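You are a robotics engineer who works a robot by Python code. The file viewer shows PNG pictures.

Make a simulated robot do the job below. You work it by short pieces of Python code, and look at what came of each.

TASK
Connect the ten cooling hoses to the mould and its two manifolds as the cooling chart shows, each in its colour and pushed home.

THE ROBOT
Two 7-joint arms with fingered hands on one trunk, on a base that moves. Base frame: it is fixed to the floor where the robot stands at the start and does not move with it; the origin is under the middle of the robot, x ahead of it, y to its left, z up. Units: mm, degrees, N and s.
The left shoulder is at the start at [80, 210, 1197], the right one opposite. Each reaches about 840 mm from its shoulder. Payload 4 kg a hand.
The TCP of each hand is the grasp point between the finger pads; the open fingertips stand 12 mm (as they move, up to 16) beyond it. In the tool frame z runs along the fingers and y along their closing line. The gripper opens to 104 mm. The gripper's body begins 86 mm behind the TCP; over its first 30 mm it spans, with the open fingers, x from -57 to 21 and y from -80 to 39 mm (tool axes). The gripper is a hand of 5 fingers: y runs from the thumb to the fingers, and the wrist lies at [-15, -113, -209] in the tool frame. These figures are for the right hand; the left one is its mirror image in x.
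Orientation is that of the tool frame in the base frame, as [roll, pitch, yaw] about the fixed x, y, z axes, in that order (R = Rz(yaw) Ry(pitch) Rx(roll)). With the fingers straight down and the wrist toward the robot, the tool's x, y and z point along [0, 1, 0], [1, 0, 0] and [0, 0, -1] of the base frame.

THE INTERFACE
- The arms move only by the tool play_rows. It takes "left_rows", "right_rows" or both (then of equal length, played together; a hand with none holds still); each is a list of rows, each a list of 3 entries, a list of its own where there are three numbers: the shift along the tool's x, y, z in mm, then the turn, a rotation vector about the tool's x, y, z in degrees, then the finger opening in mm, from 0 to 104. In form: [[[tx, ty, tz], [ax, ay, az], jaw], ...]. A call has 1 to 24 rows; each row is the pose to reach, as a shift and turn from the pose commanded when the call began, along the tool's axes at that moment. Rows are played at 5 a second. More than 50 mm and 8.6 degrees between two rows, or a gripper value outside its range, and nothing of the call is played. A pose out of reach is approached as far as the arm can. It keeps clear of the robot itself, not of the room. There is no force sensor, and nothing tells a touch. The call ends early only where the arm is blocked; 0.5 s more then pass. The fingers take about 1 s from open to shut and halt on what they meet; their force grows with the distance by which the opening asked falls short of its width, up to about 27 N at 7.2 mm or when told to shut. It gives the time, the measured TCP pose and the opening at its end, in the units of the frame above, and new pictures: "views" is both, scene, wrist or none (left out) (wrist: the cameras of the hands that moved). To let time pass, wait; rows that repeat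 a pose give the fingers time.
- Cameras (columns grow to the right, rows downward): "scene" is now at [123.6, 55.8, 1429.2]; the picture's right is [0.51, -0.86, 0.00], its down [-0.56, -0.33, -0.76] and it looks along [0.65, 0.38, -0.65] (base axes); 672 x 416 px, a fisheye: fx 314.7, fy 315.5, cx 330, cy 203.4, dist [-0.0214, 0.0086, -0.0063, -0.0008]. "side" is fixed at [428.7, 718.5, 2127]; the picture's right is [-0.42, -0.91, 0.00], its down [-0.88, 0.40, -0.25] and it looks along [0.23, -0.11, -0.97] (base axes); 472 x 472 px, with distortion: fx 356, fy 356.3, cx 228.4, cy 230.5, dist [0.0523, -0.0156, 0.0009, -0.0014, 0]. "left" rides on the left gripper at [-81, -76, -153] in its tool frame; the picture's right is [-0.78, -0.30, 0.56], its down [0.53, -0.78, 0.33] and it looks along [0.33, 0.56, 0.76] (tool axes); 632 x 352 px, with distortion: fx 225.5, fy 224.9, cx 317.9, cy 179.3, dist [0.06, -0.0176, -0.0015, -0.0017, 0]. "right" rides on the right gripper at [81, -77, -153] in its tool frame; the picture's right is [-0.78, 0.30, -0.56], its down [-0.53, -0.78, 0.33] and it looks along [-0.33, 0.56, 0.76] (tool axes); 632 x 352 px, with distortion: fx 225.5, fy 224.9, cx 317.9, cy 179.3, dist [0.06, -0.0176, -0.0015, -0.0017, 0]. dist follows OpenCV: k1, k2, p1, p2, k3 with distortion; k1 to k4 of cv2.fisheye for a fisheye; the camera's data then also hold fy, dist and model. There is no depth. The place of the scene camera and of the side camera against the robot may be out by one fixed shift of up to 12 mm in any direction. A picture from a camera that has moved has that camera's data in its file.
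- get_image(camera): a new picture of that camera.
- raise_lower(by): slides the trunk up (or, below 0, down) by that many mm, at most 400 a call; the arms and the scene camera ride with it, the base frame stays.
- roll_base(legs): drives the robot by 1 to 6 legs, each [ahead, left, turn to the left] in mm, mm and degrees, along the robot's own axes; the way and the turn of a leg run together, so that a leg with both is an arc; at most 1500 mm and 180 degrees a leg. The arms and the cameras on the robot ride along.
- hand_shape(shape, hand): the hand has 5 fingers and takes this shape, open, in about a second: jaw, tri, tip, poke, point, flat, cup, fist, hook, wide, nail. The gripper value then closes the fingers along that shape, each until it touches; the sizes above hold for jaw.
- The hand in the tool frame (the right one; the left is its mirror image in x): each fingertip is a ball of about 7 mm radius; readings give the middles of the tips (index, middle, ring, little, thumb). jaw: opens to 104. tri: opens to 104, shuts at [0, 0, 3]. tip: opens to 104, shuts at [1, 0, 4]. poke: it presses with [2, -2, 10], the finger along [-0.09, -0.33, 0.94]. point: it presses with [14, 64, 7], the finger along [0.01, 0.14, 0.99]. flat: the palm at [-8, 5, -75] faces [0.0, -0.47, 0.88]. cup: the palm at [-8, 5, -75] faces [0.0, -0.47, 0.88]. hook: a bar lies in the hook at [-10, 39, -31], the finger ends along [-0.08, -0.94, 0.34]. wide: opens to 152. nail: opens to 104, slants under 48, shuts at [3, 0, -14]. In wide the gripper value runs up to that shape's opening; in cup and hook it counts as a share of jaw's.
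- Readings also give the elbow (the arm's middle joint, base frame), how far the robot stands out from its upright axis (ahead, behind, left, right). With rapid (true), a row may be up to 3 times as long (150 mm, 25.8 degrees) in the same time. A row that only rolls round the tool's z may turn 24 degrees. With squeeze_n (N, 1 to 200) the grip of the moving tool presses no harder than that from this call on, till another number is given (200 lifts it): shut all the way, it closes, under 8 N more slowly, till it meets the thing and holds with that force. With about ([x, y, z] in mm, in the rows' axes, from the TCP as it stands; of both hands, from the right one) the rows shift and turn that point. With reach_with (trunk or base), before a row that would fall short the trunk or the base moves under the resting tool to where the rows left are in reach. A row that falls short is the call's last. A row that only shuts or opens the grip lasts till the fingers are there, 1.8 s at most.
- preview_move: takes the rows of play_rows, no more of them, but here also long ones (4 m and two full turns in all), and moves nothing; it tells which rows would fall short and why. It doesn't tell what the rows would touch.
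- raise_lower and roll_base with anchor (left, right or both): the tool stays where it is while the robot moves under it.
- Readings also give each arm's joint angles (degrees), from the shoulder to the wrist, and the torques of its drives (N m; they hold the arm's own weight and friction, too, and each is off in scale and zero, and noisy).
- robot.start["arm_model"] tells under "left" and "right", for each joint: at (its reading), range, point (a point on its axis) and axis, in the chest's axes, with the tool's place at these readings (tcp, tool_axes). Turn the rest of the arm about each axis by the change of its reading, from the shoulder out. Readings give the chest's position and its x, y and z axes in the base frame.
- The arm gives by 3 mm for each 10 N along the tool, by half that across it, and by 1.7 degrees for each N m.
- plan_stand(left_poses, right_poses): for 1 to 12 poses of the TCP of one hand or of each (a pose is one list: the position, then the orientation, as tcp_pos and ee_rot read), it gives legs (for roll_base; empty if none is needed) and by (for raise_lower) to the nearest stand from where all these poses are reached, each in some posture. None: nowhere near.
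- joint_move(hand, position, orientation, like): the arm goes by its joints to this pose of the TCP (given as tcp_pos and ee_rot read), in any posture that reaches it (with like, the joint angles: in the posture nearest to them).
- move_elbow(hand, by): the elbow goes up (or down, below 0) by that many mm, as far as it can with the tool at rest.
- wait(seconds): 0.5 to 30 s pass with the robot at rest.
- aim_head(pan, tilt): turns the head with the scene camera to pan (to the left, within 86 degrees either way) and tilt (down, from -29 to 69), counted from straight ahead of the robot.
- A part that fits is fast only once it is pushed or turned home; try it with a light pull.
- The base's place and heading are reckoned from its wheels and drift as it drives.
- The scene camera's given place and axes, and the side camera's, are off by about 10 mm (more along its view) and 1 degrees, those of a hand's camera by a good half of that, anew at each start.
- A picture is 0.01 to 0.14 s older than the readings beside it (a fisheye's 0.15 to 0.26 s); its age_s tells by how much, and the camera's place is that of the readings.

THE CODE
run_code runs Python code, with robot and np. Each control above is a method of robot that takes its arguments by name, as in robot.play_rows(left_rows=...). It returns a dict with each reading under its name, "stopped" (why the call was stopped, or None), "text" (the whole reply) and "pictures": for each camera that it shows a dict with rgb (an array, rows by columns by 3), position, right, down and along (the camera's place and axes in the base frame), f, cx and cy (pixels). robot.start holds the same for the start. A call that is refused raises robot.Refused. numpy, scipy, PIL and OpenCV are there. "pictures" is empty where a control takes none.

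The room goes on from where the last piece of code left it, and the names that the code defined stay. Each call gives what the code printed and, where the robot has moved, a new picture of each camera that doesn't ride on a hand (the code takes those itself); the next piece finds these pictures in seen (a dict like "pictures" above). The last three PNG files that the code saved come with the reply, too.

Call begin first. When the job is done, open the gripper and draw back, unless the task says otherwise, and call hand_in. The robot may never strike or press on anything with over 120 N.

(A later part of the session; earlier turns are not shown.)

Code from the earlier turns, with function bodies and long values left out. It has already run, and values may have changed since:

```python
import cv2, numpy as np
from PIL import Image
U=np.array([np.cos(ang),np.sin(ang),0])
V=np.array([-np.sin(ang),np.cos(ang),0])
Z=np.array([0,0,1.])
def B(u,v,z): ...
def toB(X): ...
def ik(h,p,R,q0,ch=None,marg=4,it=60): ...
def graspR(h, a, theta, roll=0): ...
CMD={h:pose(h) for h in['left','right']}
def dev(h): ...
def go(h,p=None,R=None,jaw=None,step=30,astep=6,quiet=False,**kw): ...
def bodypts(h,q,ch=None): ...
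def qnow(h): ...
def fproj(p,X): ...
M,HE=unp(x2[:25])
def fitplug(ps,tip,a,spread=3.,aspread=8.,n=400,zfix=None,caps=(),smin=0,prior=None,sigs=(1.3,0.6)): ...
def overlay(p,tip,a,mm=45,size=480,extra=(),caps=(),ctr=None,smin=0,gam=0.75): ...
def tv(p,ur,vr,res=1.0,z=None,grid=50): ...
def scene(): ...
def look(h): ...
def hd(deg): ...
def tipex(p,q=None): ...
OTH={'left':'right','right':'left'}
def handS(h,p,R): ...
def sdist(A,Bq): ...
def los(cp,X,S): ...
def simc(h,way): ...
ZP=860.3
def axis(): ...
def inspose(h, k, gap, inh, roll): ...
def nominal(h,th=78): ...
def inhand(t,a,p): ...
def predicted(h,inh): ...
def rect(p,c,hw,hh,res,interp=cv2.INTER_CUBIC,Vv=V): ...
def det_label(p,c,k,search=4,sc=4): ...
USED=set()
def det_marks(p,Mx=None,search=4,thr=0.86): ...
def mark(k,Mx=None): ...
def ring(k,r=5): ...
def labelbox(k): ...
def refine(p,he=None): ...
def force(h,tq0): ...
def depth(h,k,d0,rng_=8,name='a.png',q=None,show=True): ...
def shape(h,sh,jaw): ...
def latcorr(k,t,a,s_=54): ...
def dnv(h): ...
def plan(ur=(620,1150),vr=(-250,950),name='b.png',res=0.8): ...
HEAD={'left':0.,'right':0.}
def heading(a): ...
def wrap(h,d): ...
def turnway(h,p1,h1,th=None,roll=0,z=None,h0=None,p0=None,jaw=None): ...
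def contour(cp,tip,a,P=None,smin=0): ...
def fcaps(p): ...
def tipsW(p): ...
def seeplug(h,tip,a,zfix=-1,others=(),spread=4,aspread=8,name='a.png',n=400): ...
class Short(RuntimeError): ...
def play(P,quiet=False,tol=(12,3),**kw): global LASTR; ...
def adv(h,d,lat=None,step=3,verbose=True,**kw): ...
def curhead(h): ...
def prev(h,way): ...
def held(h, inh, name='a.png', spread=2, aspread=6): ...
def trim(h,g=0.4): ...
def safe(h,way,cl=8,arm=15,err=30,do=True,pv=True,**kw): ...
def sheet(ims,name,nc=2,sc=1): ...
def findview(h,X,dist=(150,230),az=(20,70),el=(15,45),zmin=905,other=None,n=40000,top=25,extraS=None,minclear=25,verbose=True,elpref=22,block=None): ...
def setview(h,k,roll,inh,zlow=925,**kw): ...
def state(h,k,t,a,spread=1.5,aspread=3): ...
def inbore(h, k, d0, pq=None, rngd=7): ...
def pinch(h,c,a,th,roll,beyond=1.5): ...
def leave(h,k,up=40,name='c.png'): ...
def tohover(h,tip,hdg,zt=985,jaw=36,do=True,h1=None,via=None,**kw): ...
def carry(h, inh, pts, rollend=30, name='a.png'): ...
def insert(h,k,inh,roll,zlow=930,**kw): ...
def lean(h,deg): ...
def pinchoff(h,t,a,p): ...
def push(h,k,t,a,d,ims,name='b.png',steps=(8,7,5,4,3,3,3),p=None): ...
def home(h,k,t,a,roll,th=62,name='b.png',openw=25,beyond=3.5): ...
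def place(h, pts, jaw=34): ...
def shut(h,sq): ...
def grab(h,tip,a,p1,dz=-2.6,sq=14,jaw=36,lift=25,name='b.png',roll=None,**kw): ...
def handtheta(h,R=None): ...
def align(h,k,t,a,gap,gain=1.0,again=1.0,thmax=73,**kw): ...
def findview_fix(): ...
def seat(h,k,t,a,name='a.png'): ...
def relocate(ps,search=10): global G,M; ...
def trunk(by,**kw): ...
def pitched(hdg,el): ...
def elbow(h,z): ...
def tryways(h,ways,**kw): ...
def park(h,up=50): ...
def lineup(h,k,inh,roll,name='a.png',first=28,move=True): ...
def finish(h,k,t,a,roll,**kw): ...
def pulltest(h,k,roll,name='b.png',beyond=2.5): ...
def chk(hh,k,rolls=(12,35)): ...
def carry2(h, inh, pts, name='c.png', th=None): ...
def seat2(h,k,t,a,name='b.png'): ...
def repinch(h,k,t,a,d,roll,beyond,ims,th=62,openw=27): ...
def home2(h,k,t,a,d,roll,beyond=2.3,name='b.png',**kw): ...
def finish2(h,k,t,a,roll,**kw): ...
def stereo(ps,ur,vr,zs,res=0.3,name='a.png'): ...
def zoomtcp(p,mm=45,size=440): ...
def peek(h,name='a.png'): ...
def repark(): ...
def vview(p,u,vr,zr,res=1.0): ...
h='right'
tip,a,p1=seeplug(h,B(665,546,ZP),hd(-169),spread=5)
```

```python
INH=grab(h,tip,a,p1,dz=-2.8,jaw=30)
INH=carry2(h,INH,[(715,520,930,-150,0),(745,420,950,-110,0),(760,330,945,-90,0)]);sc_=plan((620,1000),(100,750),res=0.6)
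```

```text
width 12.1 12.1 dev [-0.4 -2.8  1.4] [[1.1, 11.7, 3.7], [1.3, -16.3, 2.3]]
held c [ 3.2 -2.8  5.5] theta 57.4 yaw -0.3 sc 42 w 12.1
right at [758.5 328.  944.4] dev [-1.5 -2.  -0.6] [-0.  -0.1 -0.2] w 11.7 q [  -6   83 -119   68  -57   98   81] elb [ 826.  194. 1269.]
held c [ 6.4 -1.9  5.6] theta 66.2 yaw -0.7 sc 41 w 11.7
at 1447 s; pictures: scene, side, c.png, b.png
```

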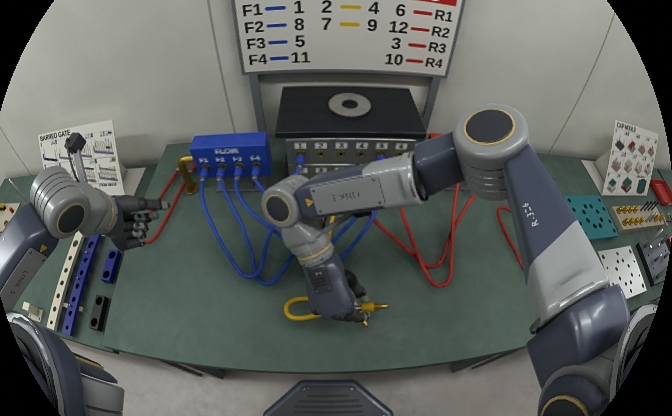

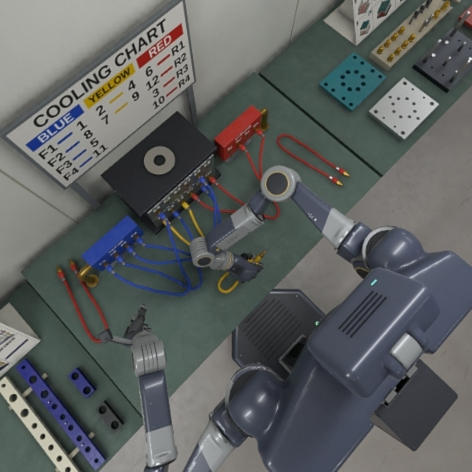

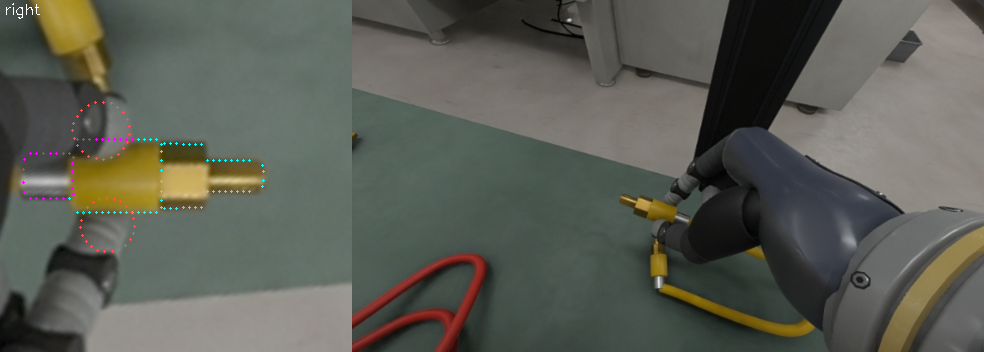

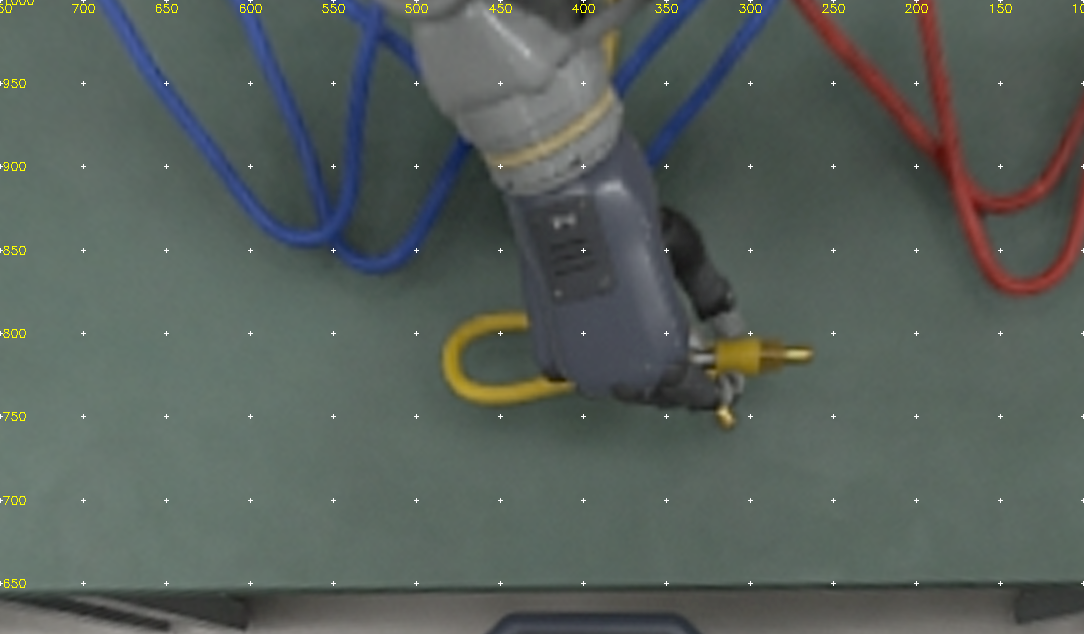

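```python
place(h,[(800,275,935,-60),(860,255,915,-20),(875,255,890,0)],jaw=32)
safe(h,[(B(870,200,1000),graspR(h,U,58,25),None)],quiet=True);park(h);sc_=plan((620,1000),(100,750),res=0.6)
```

```text
at 1460 s; pictures: scene, side, b.png
```

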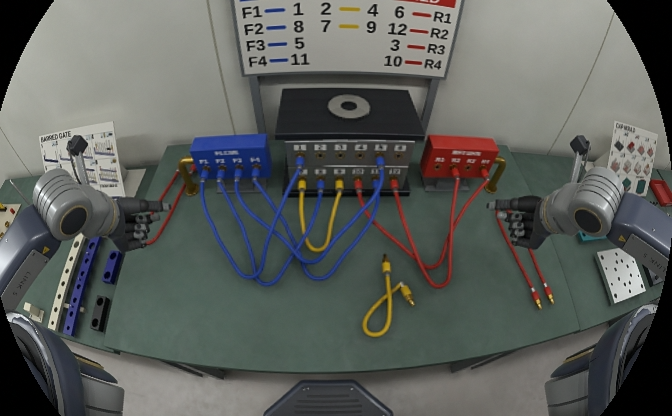

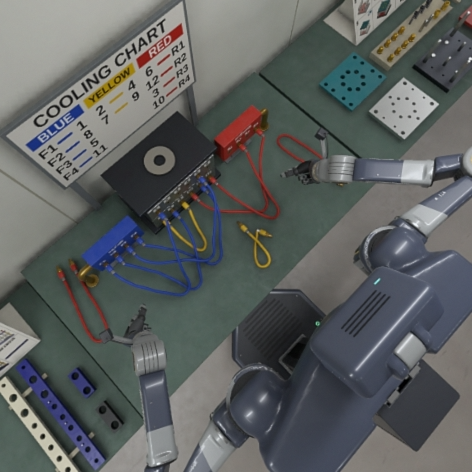

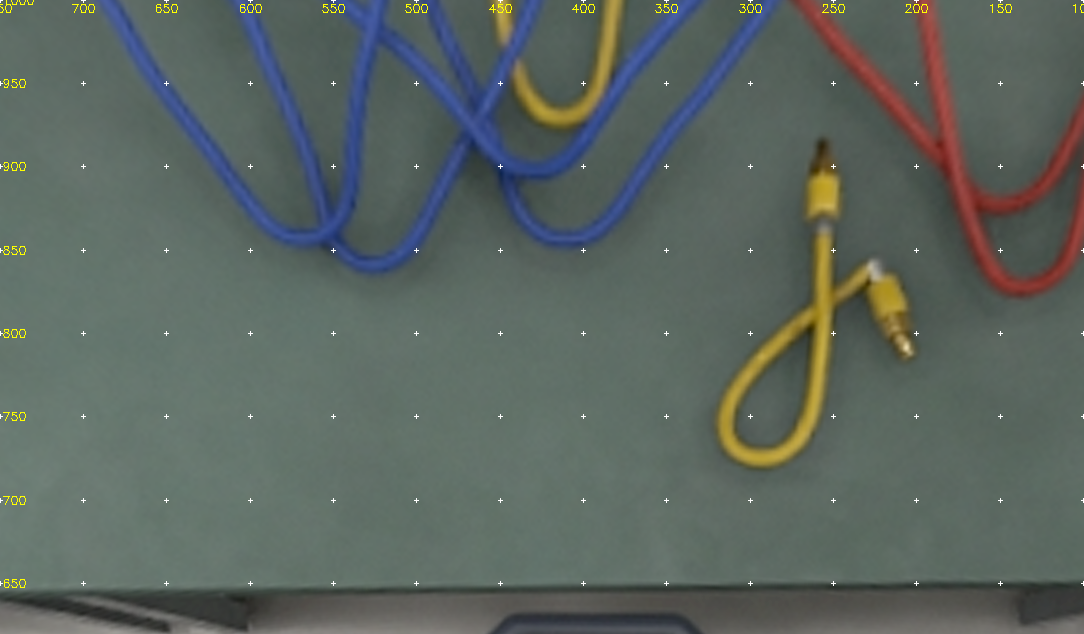

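```python
h='right';chk(h,'4',(12,20))
tohover(h,B(916,257,ZP),0,via=(870,200,1000),zt=975,jaw=32); tip,a,p1=seeplug(h,B(916,257,ZP),hd(0))
```

```text
right 4 12 ins [   7.   88. -113.   77. -123.   87.    3.] 0.0 28 (60.1, 'mould', 0)
right 4 12 home [   5.   89. -113.   66. -115.   83.  -11.] 0.0 32 (28.7, 'mtop', 3)
right 4 20 ins [  13.   88. -111.   81. -123.   81.    4.] 0.0 34 (59.5, 'mtop', 1)
right 4 20 home [  10.   89. -110.   70. -114.   78.  -10.] 0.0 35 (27.8, 'mtop', 3)
right at [871.1 280.5 909.7] dev [1.6 1.5 1.7] [ 0.3 -0.1 -0.1] w 31.1 q [   0   81 -129   96 -122   98   30] elb [ 825.  161. 1257.]
plug tip [917.2 257.5 860.3] heading 0.7 pitch 0.0 score 53.0 marks 1 [ 0.5 -0.6  1.   0.2 -0.1 -0.4]
at 1463 s; pictures: scene, side, a.png
```

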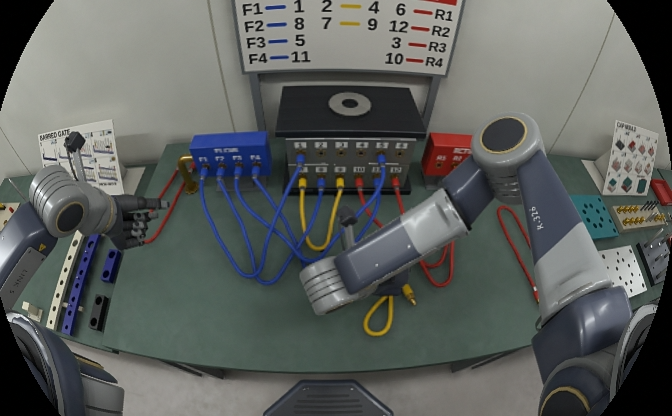

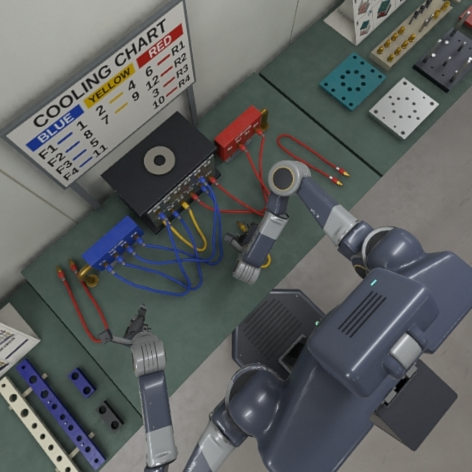

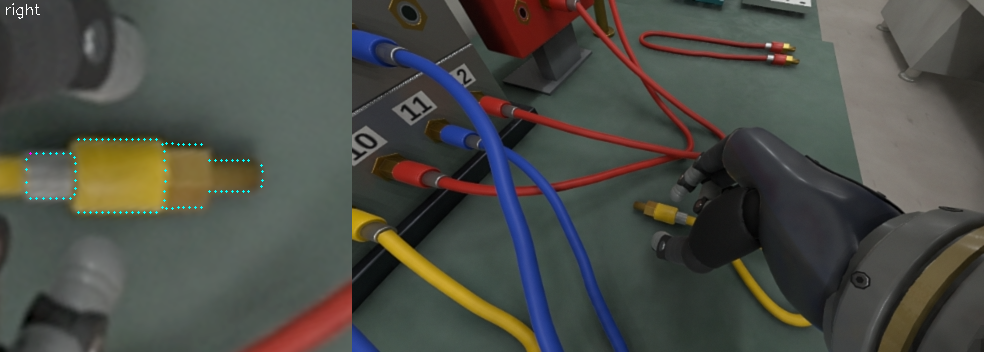

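```python
def preview_obs(h,k,roll,zlow,th=62,**kw):
    o=OTH[h];A=axis();Ss=[]
    for p,R in(pinch(h,M[k]-A*115+Z*12,A,58,roll),pinch(h,M[k]-A*70,A,th,roll),pinch(h,M[k]-A*70,A,74,roll),pinch(h,M[k]-A*26,A,72,roll),pinch(h,M[k]-A*45,A,62,roll)):
        q,e=ik(h,p,R,qnow(h));Ss.append(bodypts(h,q))
    blk=np.array([np.r_[M[j]-A*s_,11] for j in USED if j!=k for s_ in(10,25,40,55,70)])
    kw={**dict(dist=(150,320),az=(40,72),el=(10,42),zmin=zlow,minclear=28,block=blk),**kw}
    return findview(o,M[k]-U*20,other=np.vstack(Ss),**kw)
def goview(o,vw):
    m=1 if o=='left' else -1
    for way in([(*vw,None)],[(vw[0]+B(-30,60*m,50),vw[1],None),(*vw,None)]):
        c=simc(o,way)
        if c['clear'][0]>15 and c['arm']>20: break
    safe(o,way,cl=15,arm=20,step=40,astep=8)
k='4';roll=12;v_=toB(M[k])[1]
vw=preview_obs(h,k,roll,1012,n=60000)
print(simc('left',[(*vw,None)]))
```

```text
view: tcp [1013.  400. 1047.] cam [ 999.  562. 1144.] d 301 el 30 q [  40.   62.  -83.   93. -111.   55.   -2.] 12062 78
{'clear': (60.1, 'mtop', 1), 'err': 0.0, 'marg': 23, 'q': [40, 62, -83, 93, -111, 55, -2], 'arm': 79}
at 1463 s; pictures: none, as the robot has not moved
```

```python
goview('left',vw)
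INH=grab(h,tip,a,p1,dz=-2.8,jaw=30,th=55)
INH=carry2(h,INH,[(878,258,960,0,5),(920,280,1015,0,12),(990,v_,1010,0,12)],th=55)
t,a=lineup(h,k,INH,roll)
```

```text
left at [1015.5  400.  1046.6] dev [ 2.9 -0.3 -0.8] [-0.1  0.2  0.1] w 31.7 q [  40   62  -83   93 -112   55   -1] elb [ 715.  782. 1149.]
width 13.1 12.9 dev [0.7 0.5 2.1] [[0.7, 11.7, 3.9], [0.4, -16.0, 2.8]]
held c [ 4.4 -2.6  4.5] theta 54.1 yaw 0.5 sc 42 w 12.9
right at [ 990.2  316.1 1011.8] dev [0.2 2.7 1.8] [-0.1  0.  -0.2] w 12.7 q [   6   96 -117   88 -116   89   12] elb [ 820.  123. 1332.]
held c [ 4.5 -2.1  4. ] theta 54.7 yaw -1.3 sc 42 w 12.7
tip [1072.2  310.1  995.6] head -0.8 pitch -3.9 sc 39 | in hand c [ 5.5 -3.1  2. ] theta 51.5 yaw 0.9 w 12.1 t 1475.3
   rel [-28.4  -3.3  -0.4] 14 12
tip [1083.8  312.6  996.9] head 0.1 pitch -0.8 sc 39 | in hand c [ 5.6 -3.3  2.1] theta 50.6 yaw 1.5 w 12.1 t 1476.2
   rel [-16.8  -0.8   0.9] 13 13
tip [1096.   312.   996.2] head 0.8 pitch 1.0 sc 39 | in hand c [ 5.8 -2.2  2.9] theta 51.7 yaw 0.7 w 12.9 t 1477.3
   rel [-4.6 -1.4  0.1] 13 13
tip [1096.3  313.4  996.1] head 0.3 pitch 0.6 sc 38 | in hand c [ 5.8 -2.3  3. ] theta 51.5 yaw 1.3 w 12.0 t 1478.2
   rel [-4.3 -0.   0. ] 13 13
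at 1478 s; pictures: scene, side, b.png, c.png, a.png
```

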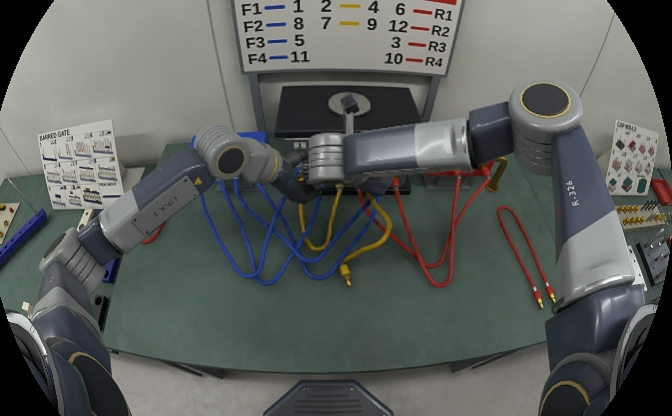

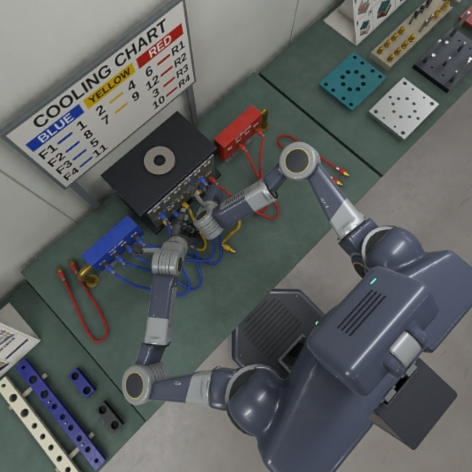

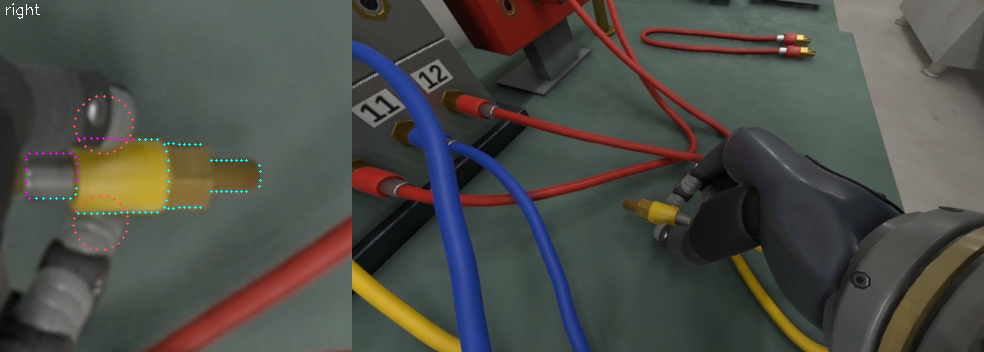

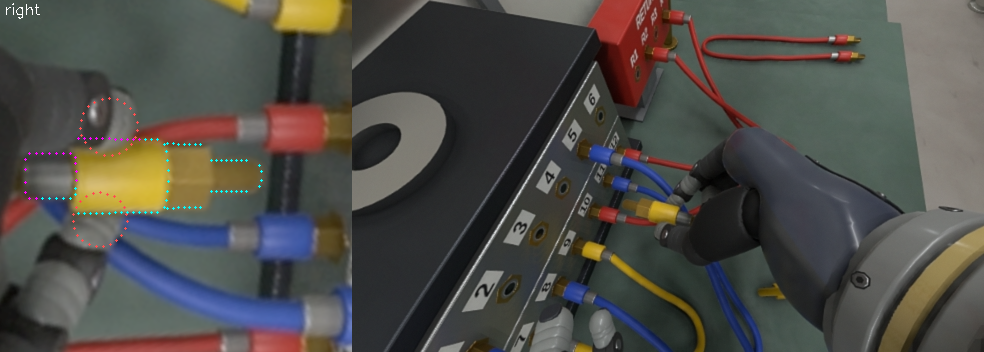

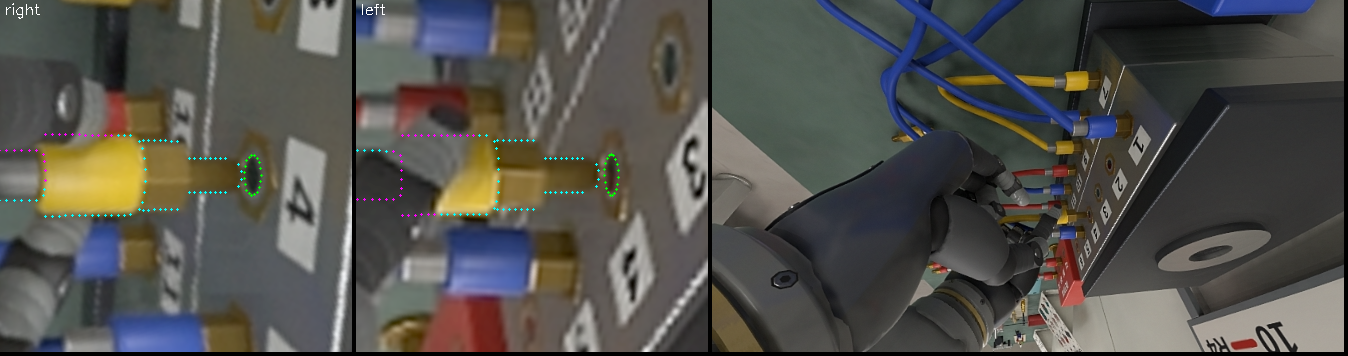

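```python
finish2(h,k,t,a,roll)
```

```text
4 depth 3.6 head -1.0 pitch 1.0 sc 0.44 marks 13 12 dev [-3.  -1.9  1.6] w 12.7
     grip [39.3  3.7  1.3 12.9]
  4 depth 4.8 head 1.7 pitch 2.1 sc 0.43 marks 11 12 dev [-2.7 -2.3  1. ] w 13.4
     grip [38.9  4.   1.6 12. ]
  4 depth 5.2 head 1.8 pitch 0.4 sc 0.43 marks 11 11 dev [-3.7 -1.8  0.4] w 13.4
     grip [39.2  4.6  0.8 11.8]
  4 depth 8.2 head 1.4 pitch 1.1 sc 0.39 marks 11 12 dev [-3.6 -2.8  1. ] w 13.4
     grip [38.2  2.9  0.2 12.4]
  4 depth 8.3 head 2.1 pitch 4.9 sc 0.44 marks 12 11 dev [-0.8 -2.5  0.1] w 27.2
  4 depth 8.0 head 0.9 pitch 2.8 sc 0.60 marks 10 12 dev [-0.8 -0.9  1.8] w 23.2
  4 depth 8.0 head 0.2 pitch 2.7 sc 0.60 marks 10 12 dev [-1.6 -2.6  1.8] w 9.4
     pinch [57.8  1.2  0.9  7.3]
  4 depth 8.6 head 1.2 pitch 2.1 sc 0.60 marks 10 11 dev [-5. -2.  1.] w 8.8
     pinch [55.5  2.2  1.5  7.8]
  4 depth 9.2 head 1.4 pitch 1.3 sc 0.61 marks 10 11 dev [-7.3 -3.7  0.4] w 7.6
     pinch [53.5  2.4  1.1  7.5]
  4 depth 10.7 head 5.4 pitch 2.7 sc 0.58 marks 9 12 dev [-8.7 -3.4  1.2] w 7.5
     pinch [52.8  1.7 -0.9  6.4]
  4 depth 14.2 head 0.4 pitch -1.5 sc 0.54 marks 8 12 dev [-10.6  -3.7  -0.3] w 7.4
     pinch [51.4  2.9  0.4  6.7]
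  4 depth 14.3 head 0.1 pitch -1.6 sc 0.54 marks 8 11 dev [-12.8  -3.5  -0.6] w 7.4
  4 depth 13.6 head -0.7 pitch -4.6 sc 0.57 marks 10 12 dev [ 3.6 -4.   0.5] w 7.0
  pull [-9.7 -0.3  0.9]
  4 depth 14.0 head -0.7 pitch -2.2 sc 0.56 marks 6 12 dev [-1.4 -2.2  0.5] w 24.9
at 1499 s; pictures: scene, side, b.png, c.png
```

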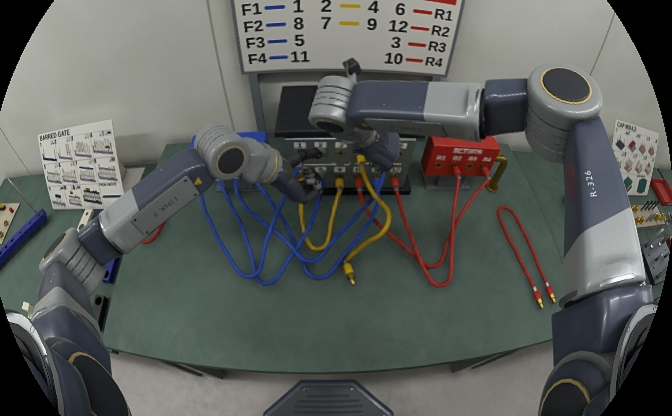

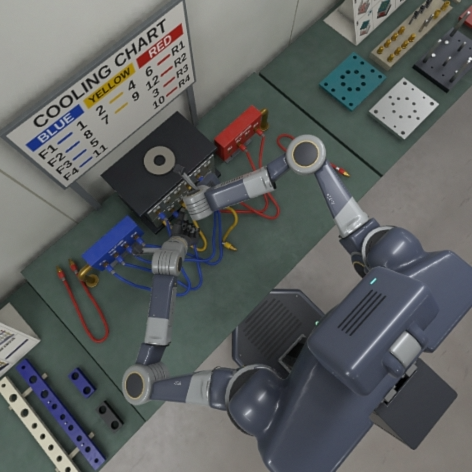

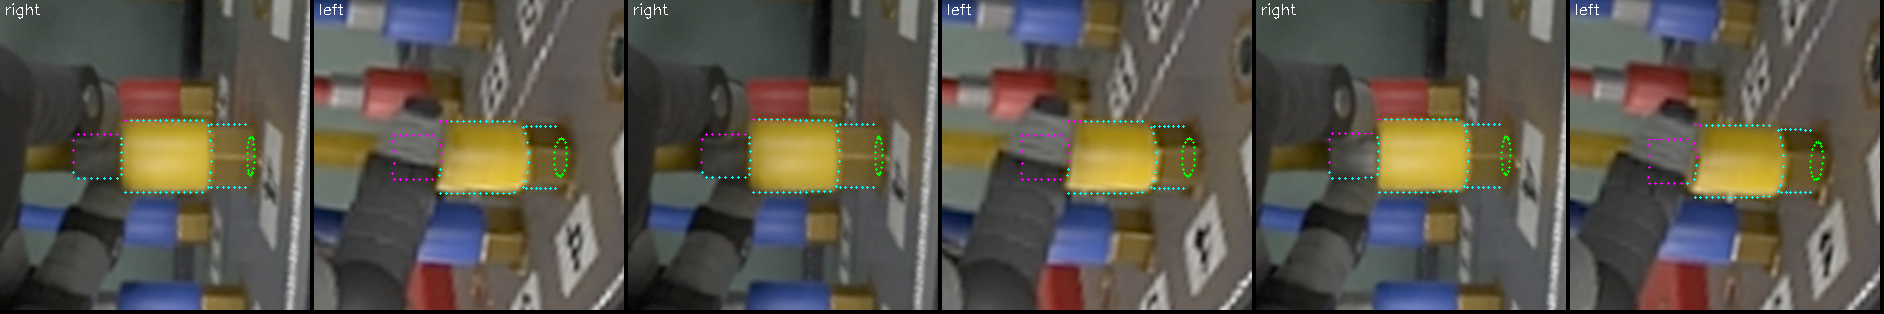

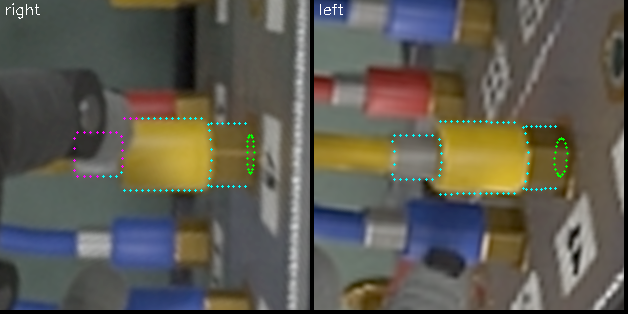

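```python
park('left');park('right');sc_=plan((750,1150),(100,600),res=0.4)
```

```text
at 1506 s; pictures: scene, side, b.png
```

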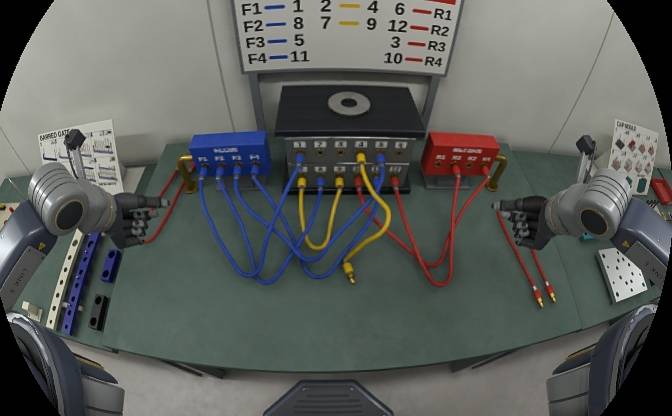

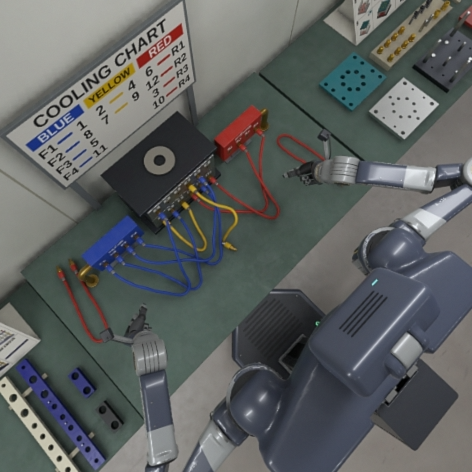

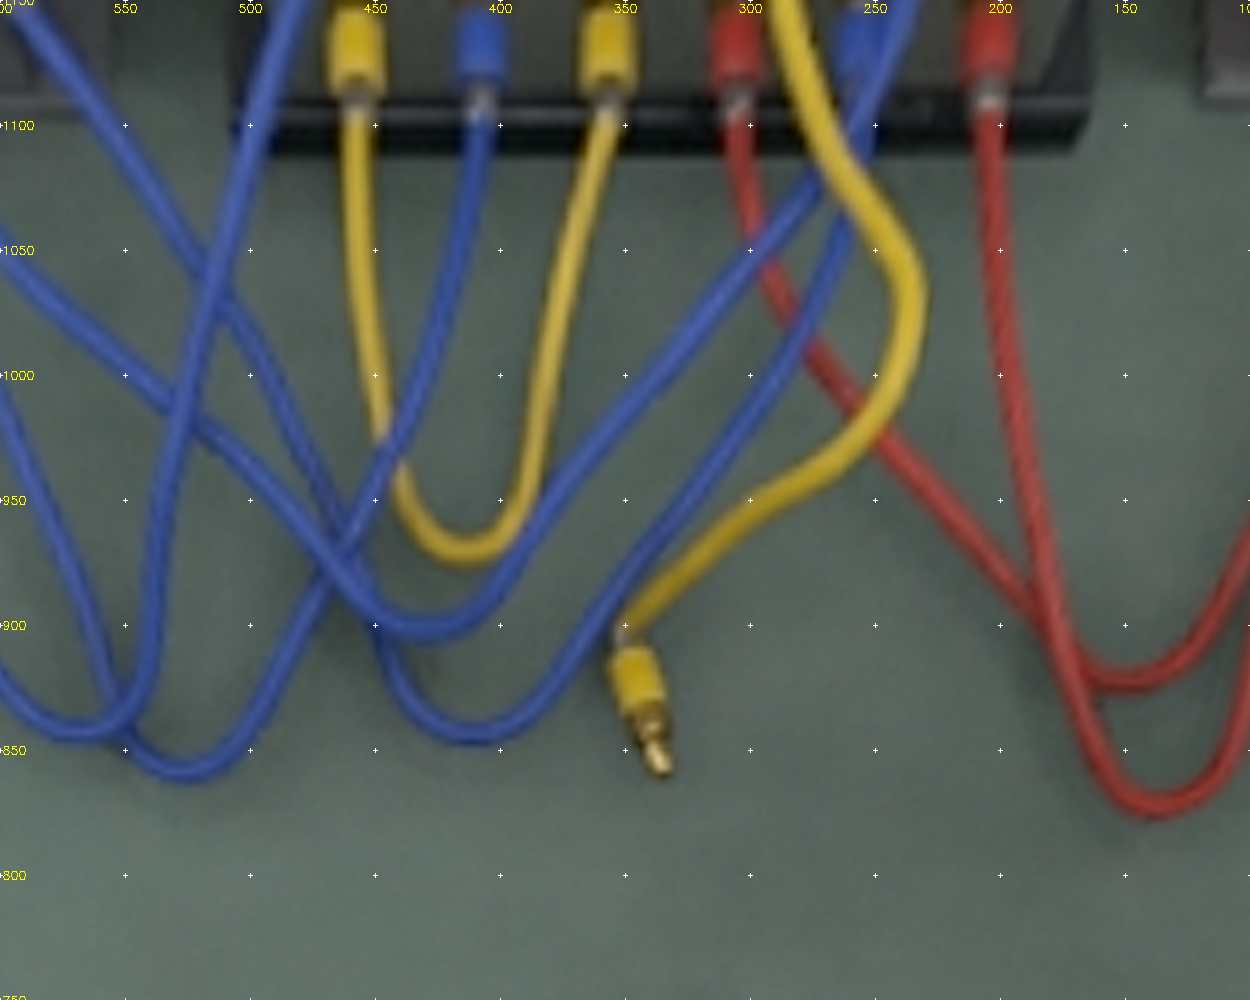

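```python
h='left'
kw=dict(th=72,sg=36)
tohover(h,B(840,334,ZP),197,via=(860,520,1010),zt=990,jaw=28,**kw); tip,a,p1=seeplug(h,B(841,334,ZP),hd(197))
Image.fromarray(tv(p1,(820,960),(280,420),0.2,grid=20)).save('b.png')
```

```text
left at [861.5 364.1 906.6] dev [-0.1  1.5 -1.6] [ 0.   0.2 -0. ] w 27.0 q [  21   83 -125   79  -41   29  134] elb [ 800.  722. 1275.]
plug tip [841.5 333.4 860.3] heading -162.0 pitch 0.0 score 52.4 marks 6 [-0.4 -1.  -0.3  0.1  0.1 -0.1]
at 1517 s; pictures: scene, side, a.png, b.png
```

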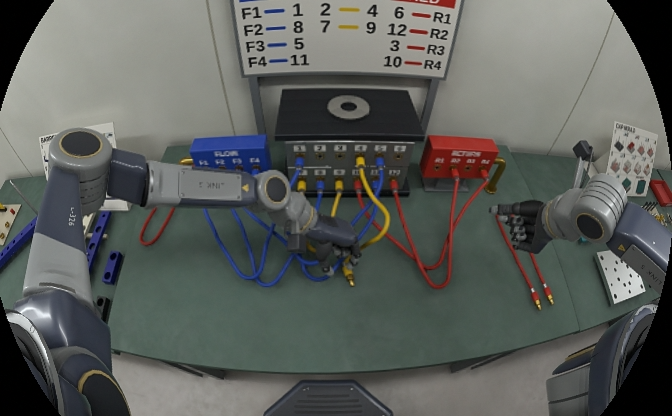

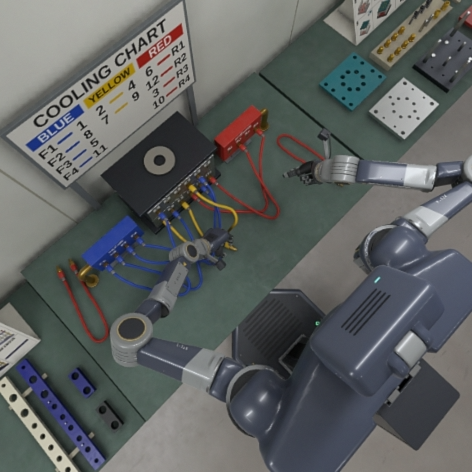

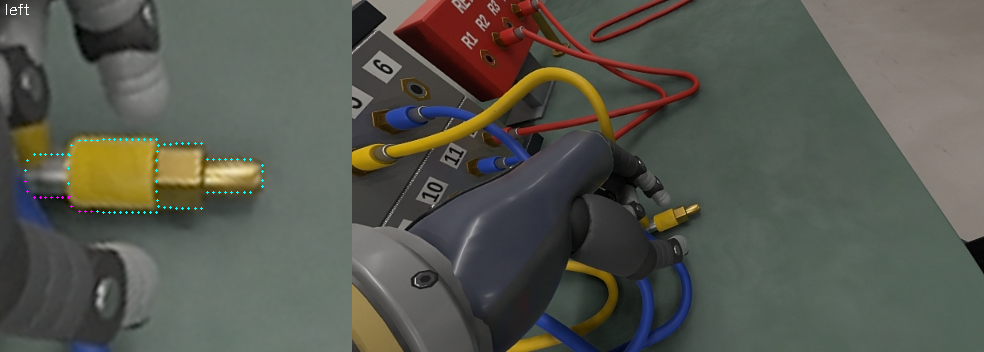

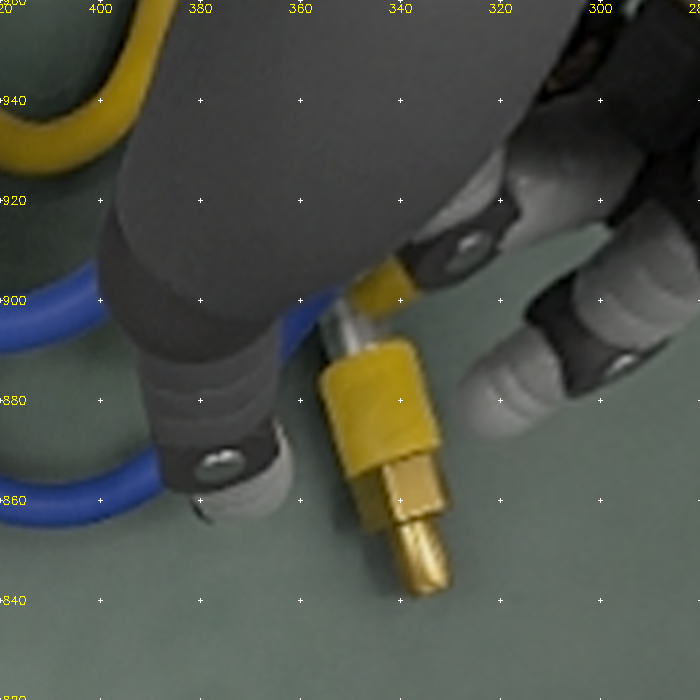

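```python
INH=grab(h,tip,a,p1,dz=-2.8,jaw=26,lift=20,**kw)
```

```text
width 13.5 10.7 dev [0.3 0.1 2.1] [[-0.1, 12.3, 4.1], [0.7, -15.7, 2.7]]
held c [ 4.6 -1.2  1.6] theta 96.1 yaw 2.0 sc 41 w 10.7
at 1522 s; pictures: scene, side, b.png
```

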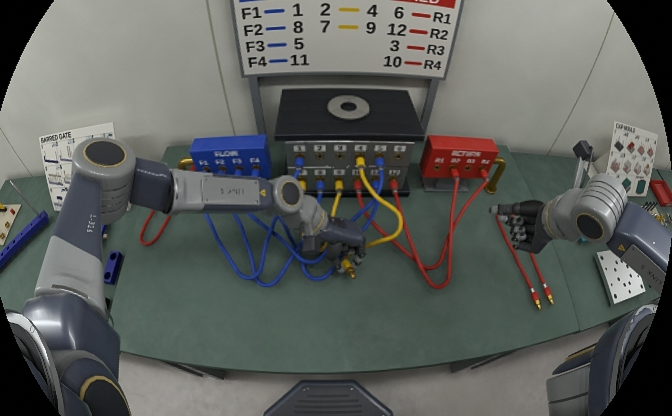

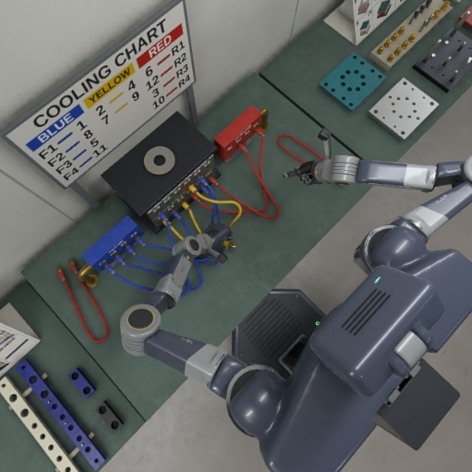

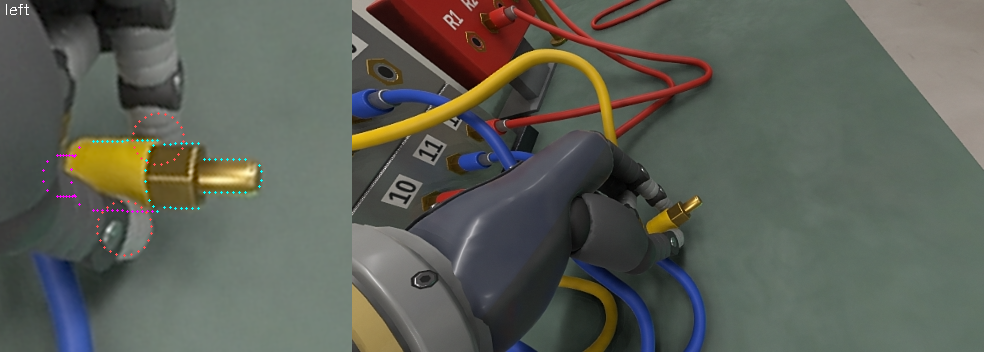

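```python
way=[(B(850,332,873),graspR(h,hd(190),72,0),None),(B(835,325,870),graspR(h,hd(160),68,0),None),(B(828,325,868),graspR(h,hd(125),62,0),None),(B(825,325,866),graspR(h,hd(110),58,0),None)]
safe(h,way,step=10,astep=5,cl=2,quiet=True);HEAD[h]=110
go(h,B(825,325,ZP+1.5),step=4,quiet=True);INH=held(h,(INH[0],INH[1]),'c.png',spread=3,aspread=25)
```

```text
check {'clear': (5.8, 'table', 0), 'err': 18.8, 'marg': 4, 'q': [-35, 67, -119, 6, -44, 103, 69], 'arm': 147} left hand would fall short: row 15, 16, 17 (row 15: joint 4 at its end (1 is at the shoulder); short by 2.0 mm and 5.0 degrees; the last pose is in reach with the trunk moved by -100.0 mm; with reach_with the robot looks for a place from which the rows are in reach)
Traceback (most recent call last):
  File "code216", line 2, in <module>
    safe(h,way,step=10,astep=5,cl=2,quiet=True);HEAD[h]=110
    ~~~~^^^^^^^^^^^^^^^^^^^^^^^^^^^^^^^^^^^^^^^
  File "code64", line 8, in safe
    if do: raise RuntimeError('path not safe')
           ^^^^^^^^^^^^^^^^^^^^^^^^^^^^^^^^^^^
RuntimeError: path not safe
at 1522 s; pictures: scene, side
```

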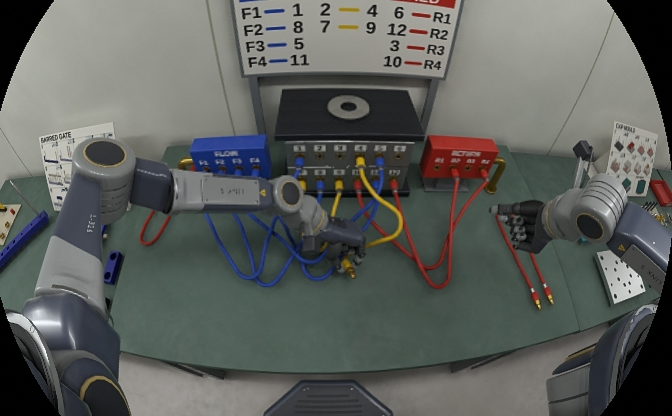

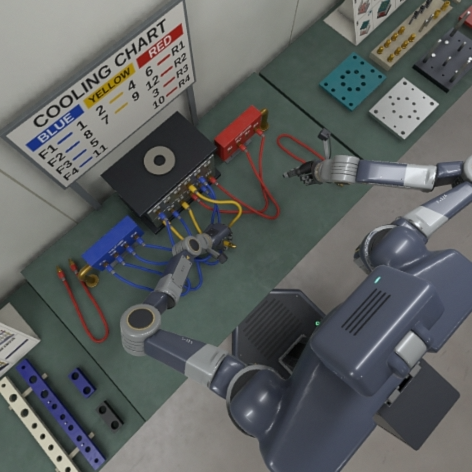

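```python
way=[(B(850,335,873),graspR(h,hd(190),72,0),None),(B(825,342,870),graspR(h,hd(165),68,0),None),(B(812,350,866),graspR(h,hd(145),60,0),None)]
safe(h,way,step=10,astep=5,cl=2,quiet=True);HEAD[h]=145
go(h,B(812,350,ZP+1.0),step=4,quiet=True)
p=look(h);tp,tR=p['true'];c_=tipsW(p).mean(0);a=hd(145)
tip,a,sc=fitplug([p],c_+a*33,a,4,12,n=400,zfix=ZP,caps=fcaps(p));print(toB(tip),heading(a),sc,pinchoff(h,tip,a,p),dev(h))
Image.fromarray(np.hstack([overlay(p,tip,a,size=352,caps=fcaps(p),extra=tipex(p)),p['rgb']])).save('c.png')
```

```text
[803.3 373.6 860.3] 103.42367108851839 27.872152196596616 (np.float64(23.452700931161626), np.float64(-1.3191688431140076), np.float64(-0.5032890064227192), np.float64(12.09099461500071)) (array([ 0.2, -1.5,  3.1]), array([0.1, 0. , 0.2]))
at 1527 s; pictures: scene, side, c.png
```

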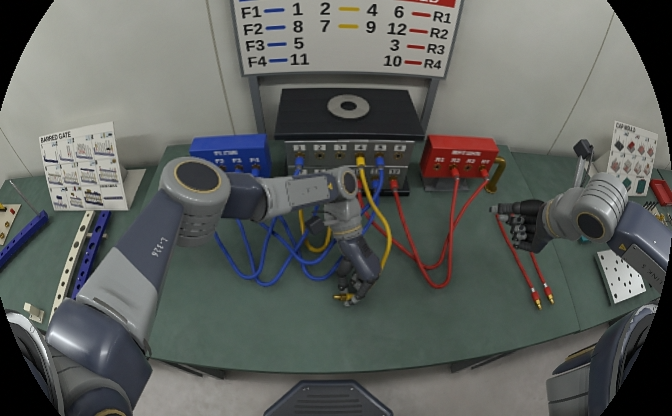

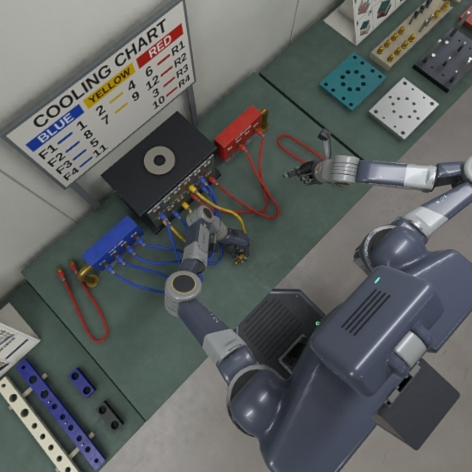

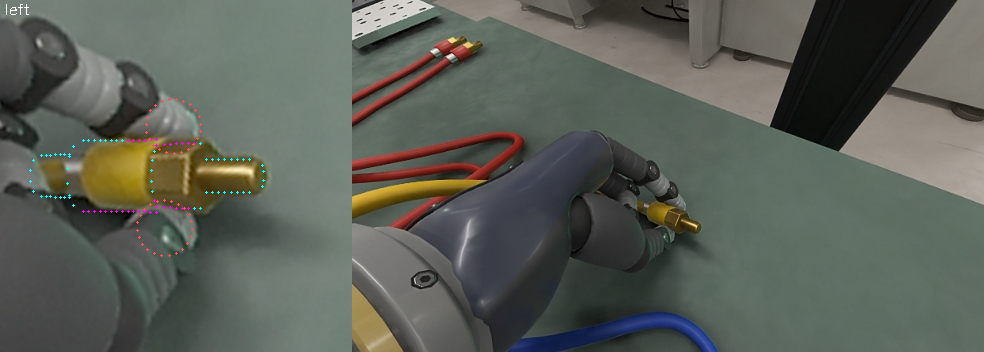

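```python
go(h,CMD[h][0]+Z*2,jaw=34,quiet=True);go(h,CMD[h][0]+B(-5,25,60),step=12,quiet=True)
safe(h,[(B(830,450,1000),graspR(h,hd(130),58,10),None),(B(850,560,1020),graspR(h,hd(60),58,25),None)],quiet=True);HEAD[h]=60
park(h);sc_=plan((750,1150),(100,600),res=0.4)
```

```text
at 1537 s; pictures: scene, side, b.png
```

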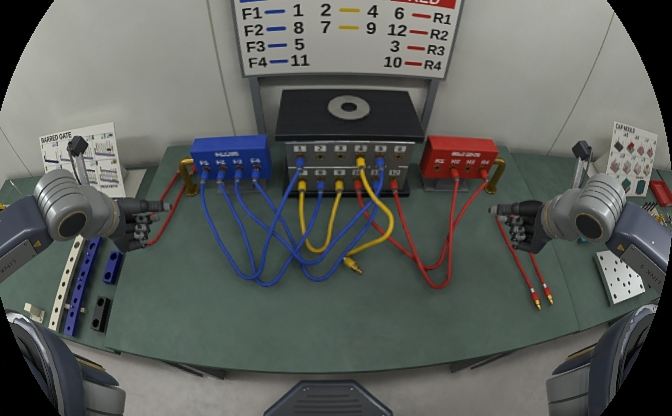

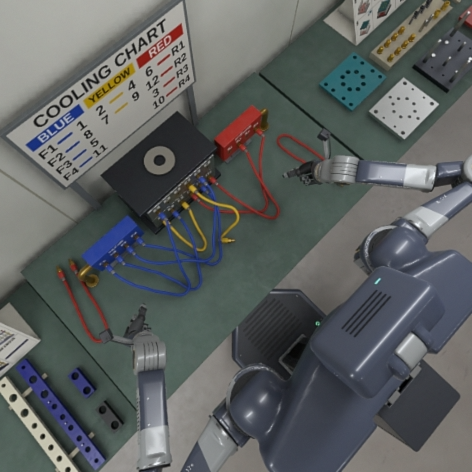

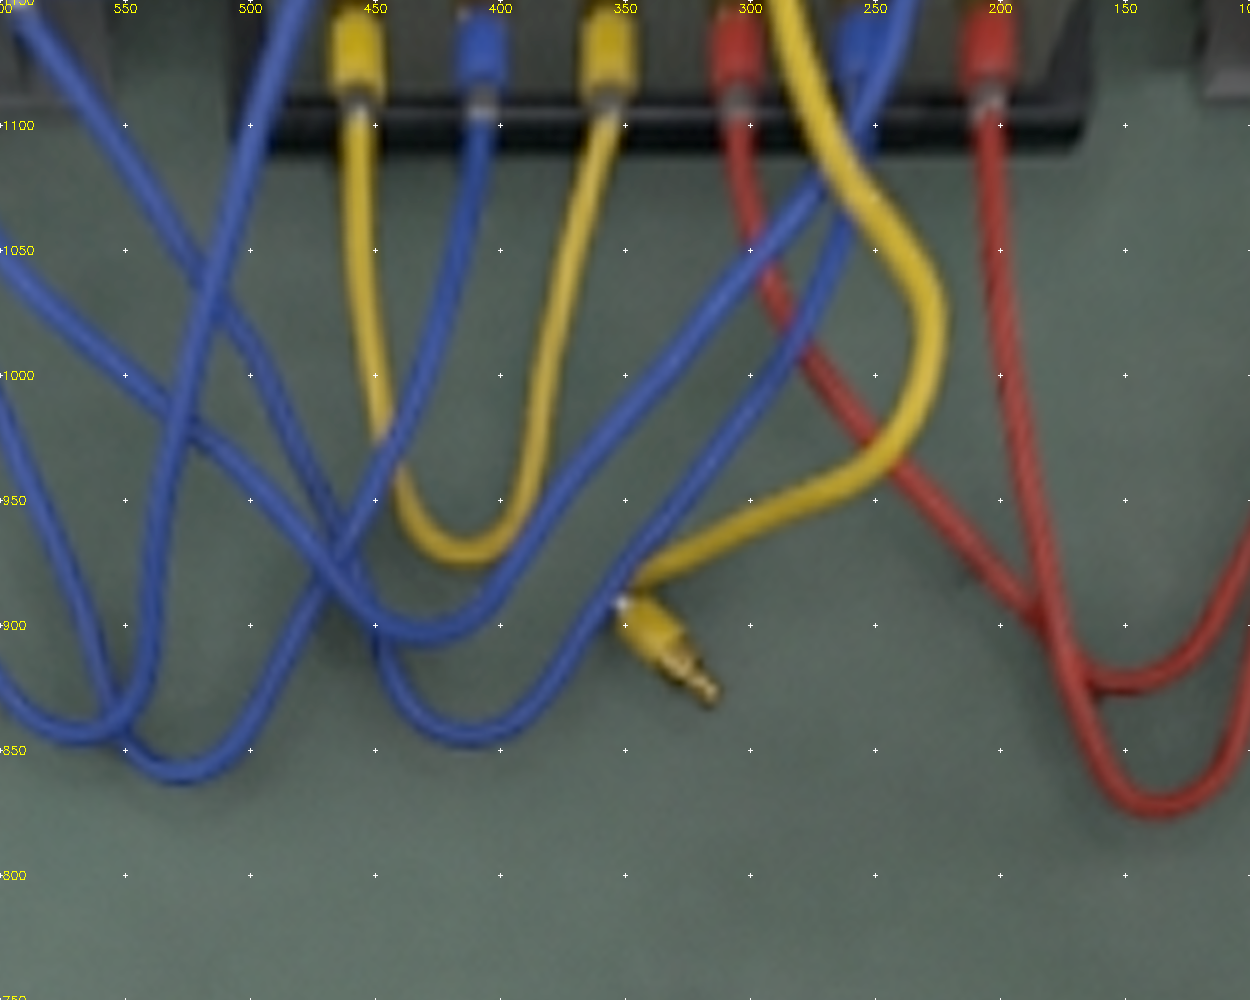

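```python
def cmask(p,col):
    im=p['rgb'].astype(np.float32);r,g,b=im[...,0],im[...,1],im[...,2]
    if col=='y': m=(r>b*2.0)&(g>b*1.7)&(r>45)&(g>r*0.62)
    elif col=='r': m=(r>g*1.8)&(r>b*1.8)&(r>40)
    else: m=(b>r*1.6)&(b>g*1.3)&(b>40)
    return cv2.distanceTransform(cv2.resize(m.astype(np.uint8),None,fx=3,fy=3,interpolation=cv2.INTER_NEAREST),cv2.DIST_L2,3)/3
def ridge(ps,col,ur,vs,zr,axis_='v'):
    D=[cmask(p,col) for p in ps];out=[]
    for v in vs:
        uu,zz=np.meshgrid(np.arange(*ur,1.0),np.arange(*zr,1.0));uu=uu.ravel();zz=zz.ravel()
        X=(uu[:,None]*U+v*V if axis_=='v' else v*U+uu[:,None]*V)+zz[:,None]*Z;S=[]
        for p,d in zip(ps,D):
            uv=fproj(p,X)*3+1;x=np.clip(uv[:,0].round().astype(int),0,d.shape[1]-1);y=np.clip(uv[:,1].round().astype(int),0,d.shape[0]-1)
            S.append(np.minimum(d[y,x]*np.linalg.norm(X-p['position'],axis=1)/p['f'],5.5))
        S=np.array(S);s=S.min(0)+0.3*S.mean(0);i=s.argmax();w=s>s[i]-0.5
        out.append(toB(X[w].mean(0)));print(out[-1].round(1),S[:,i].round(1),w.sum(),np.ptp(zz[w]))
    return np.array(out)
safe('right',[(B(800,190,1000),graspR('right',hd(20),60,10),30)],quiet=True);HEAD['right']=20
safe('left',[(B(900,470,1040),graspR('left',hd(0),66,40),30)],quiet=True);HEAD['left']=0
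pr=look('right');pl_=look('left');sc_=scene();sheet([pr['rgb'],pl_['rgb']],'a.png',2)
HP=ridge([pr,pl_],'y',(870,960),range(260,350,10),(855,990))
```

```text
[906.8 260.  935.9] [0.  5.5] 1285 134.0
[942.9 270.  987.9] [5.5 5.5] 11 3.0
[897.  280.  966.5] [5.5 5.5] 4 3.0
[898.5 290.  954.5] [5.5 5.5] 2 3.0
[901.6 300.  940.6] [5.5 5.3] 5 3.0
[904. 310. 927.] [5.5 5.1] 3 2.0
[907.2 320.  908.5] [5.5 4.7] 6 5.0
[893.3 330.  858. ] [5.5 5.5] 49 8.0
[895.  340.  868.9] [5.5 5.5] 188 25.0
at 1542 s; pictures: scene, side, a.png
```

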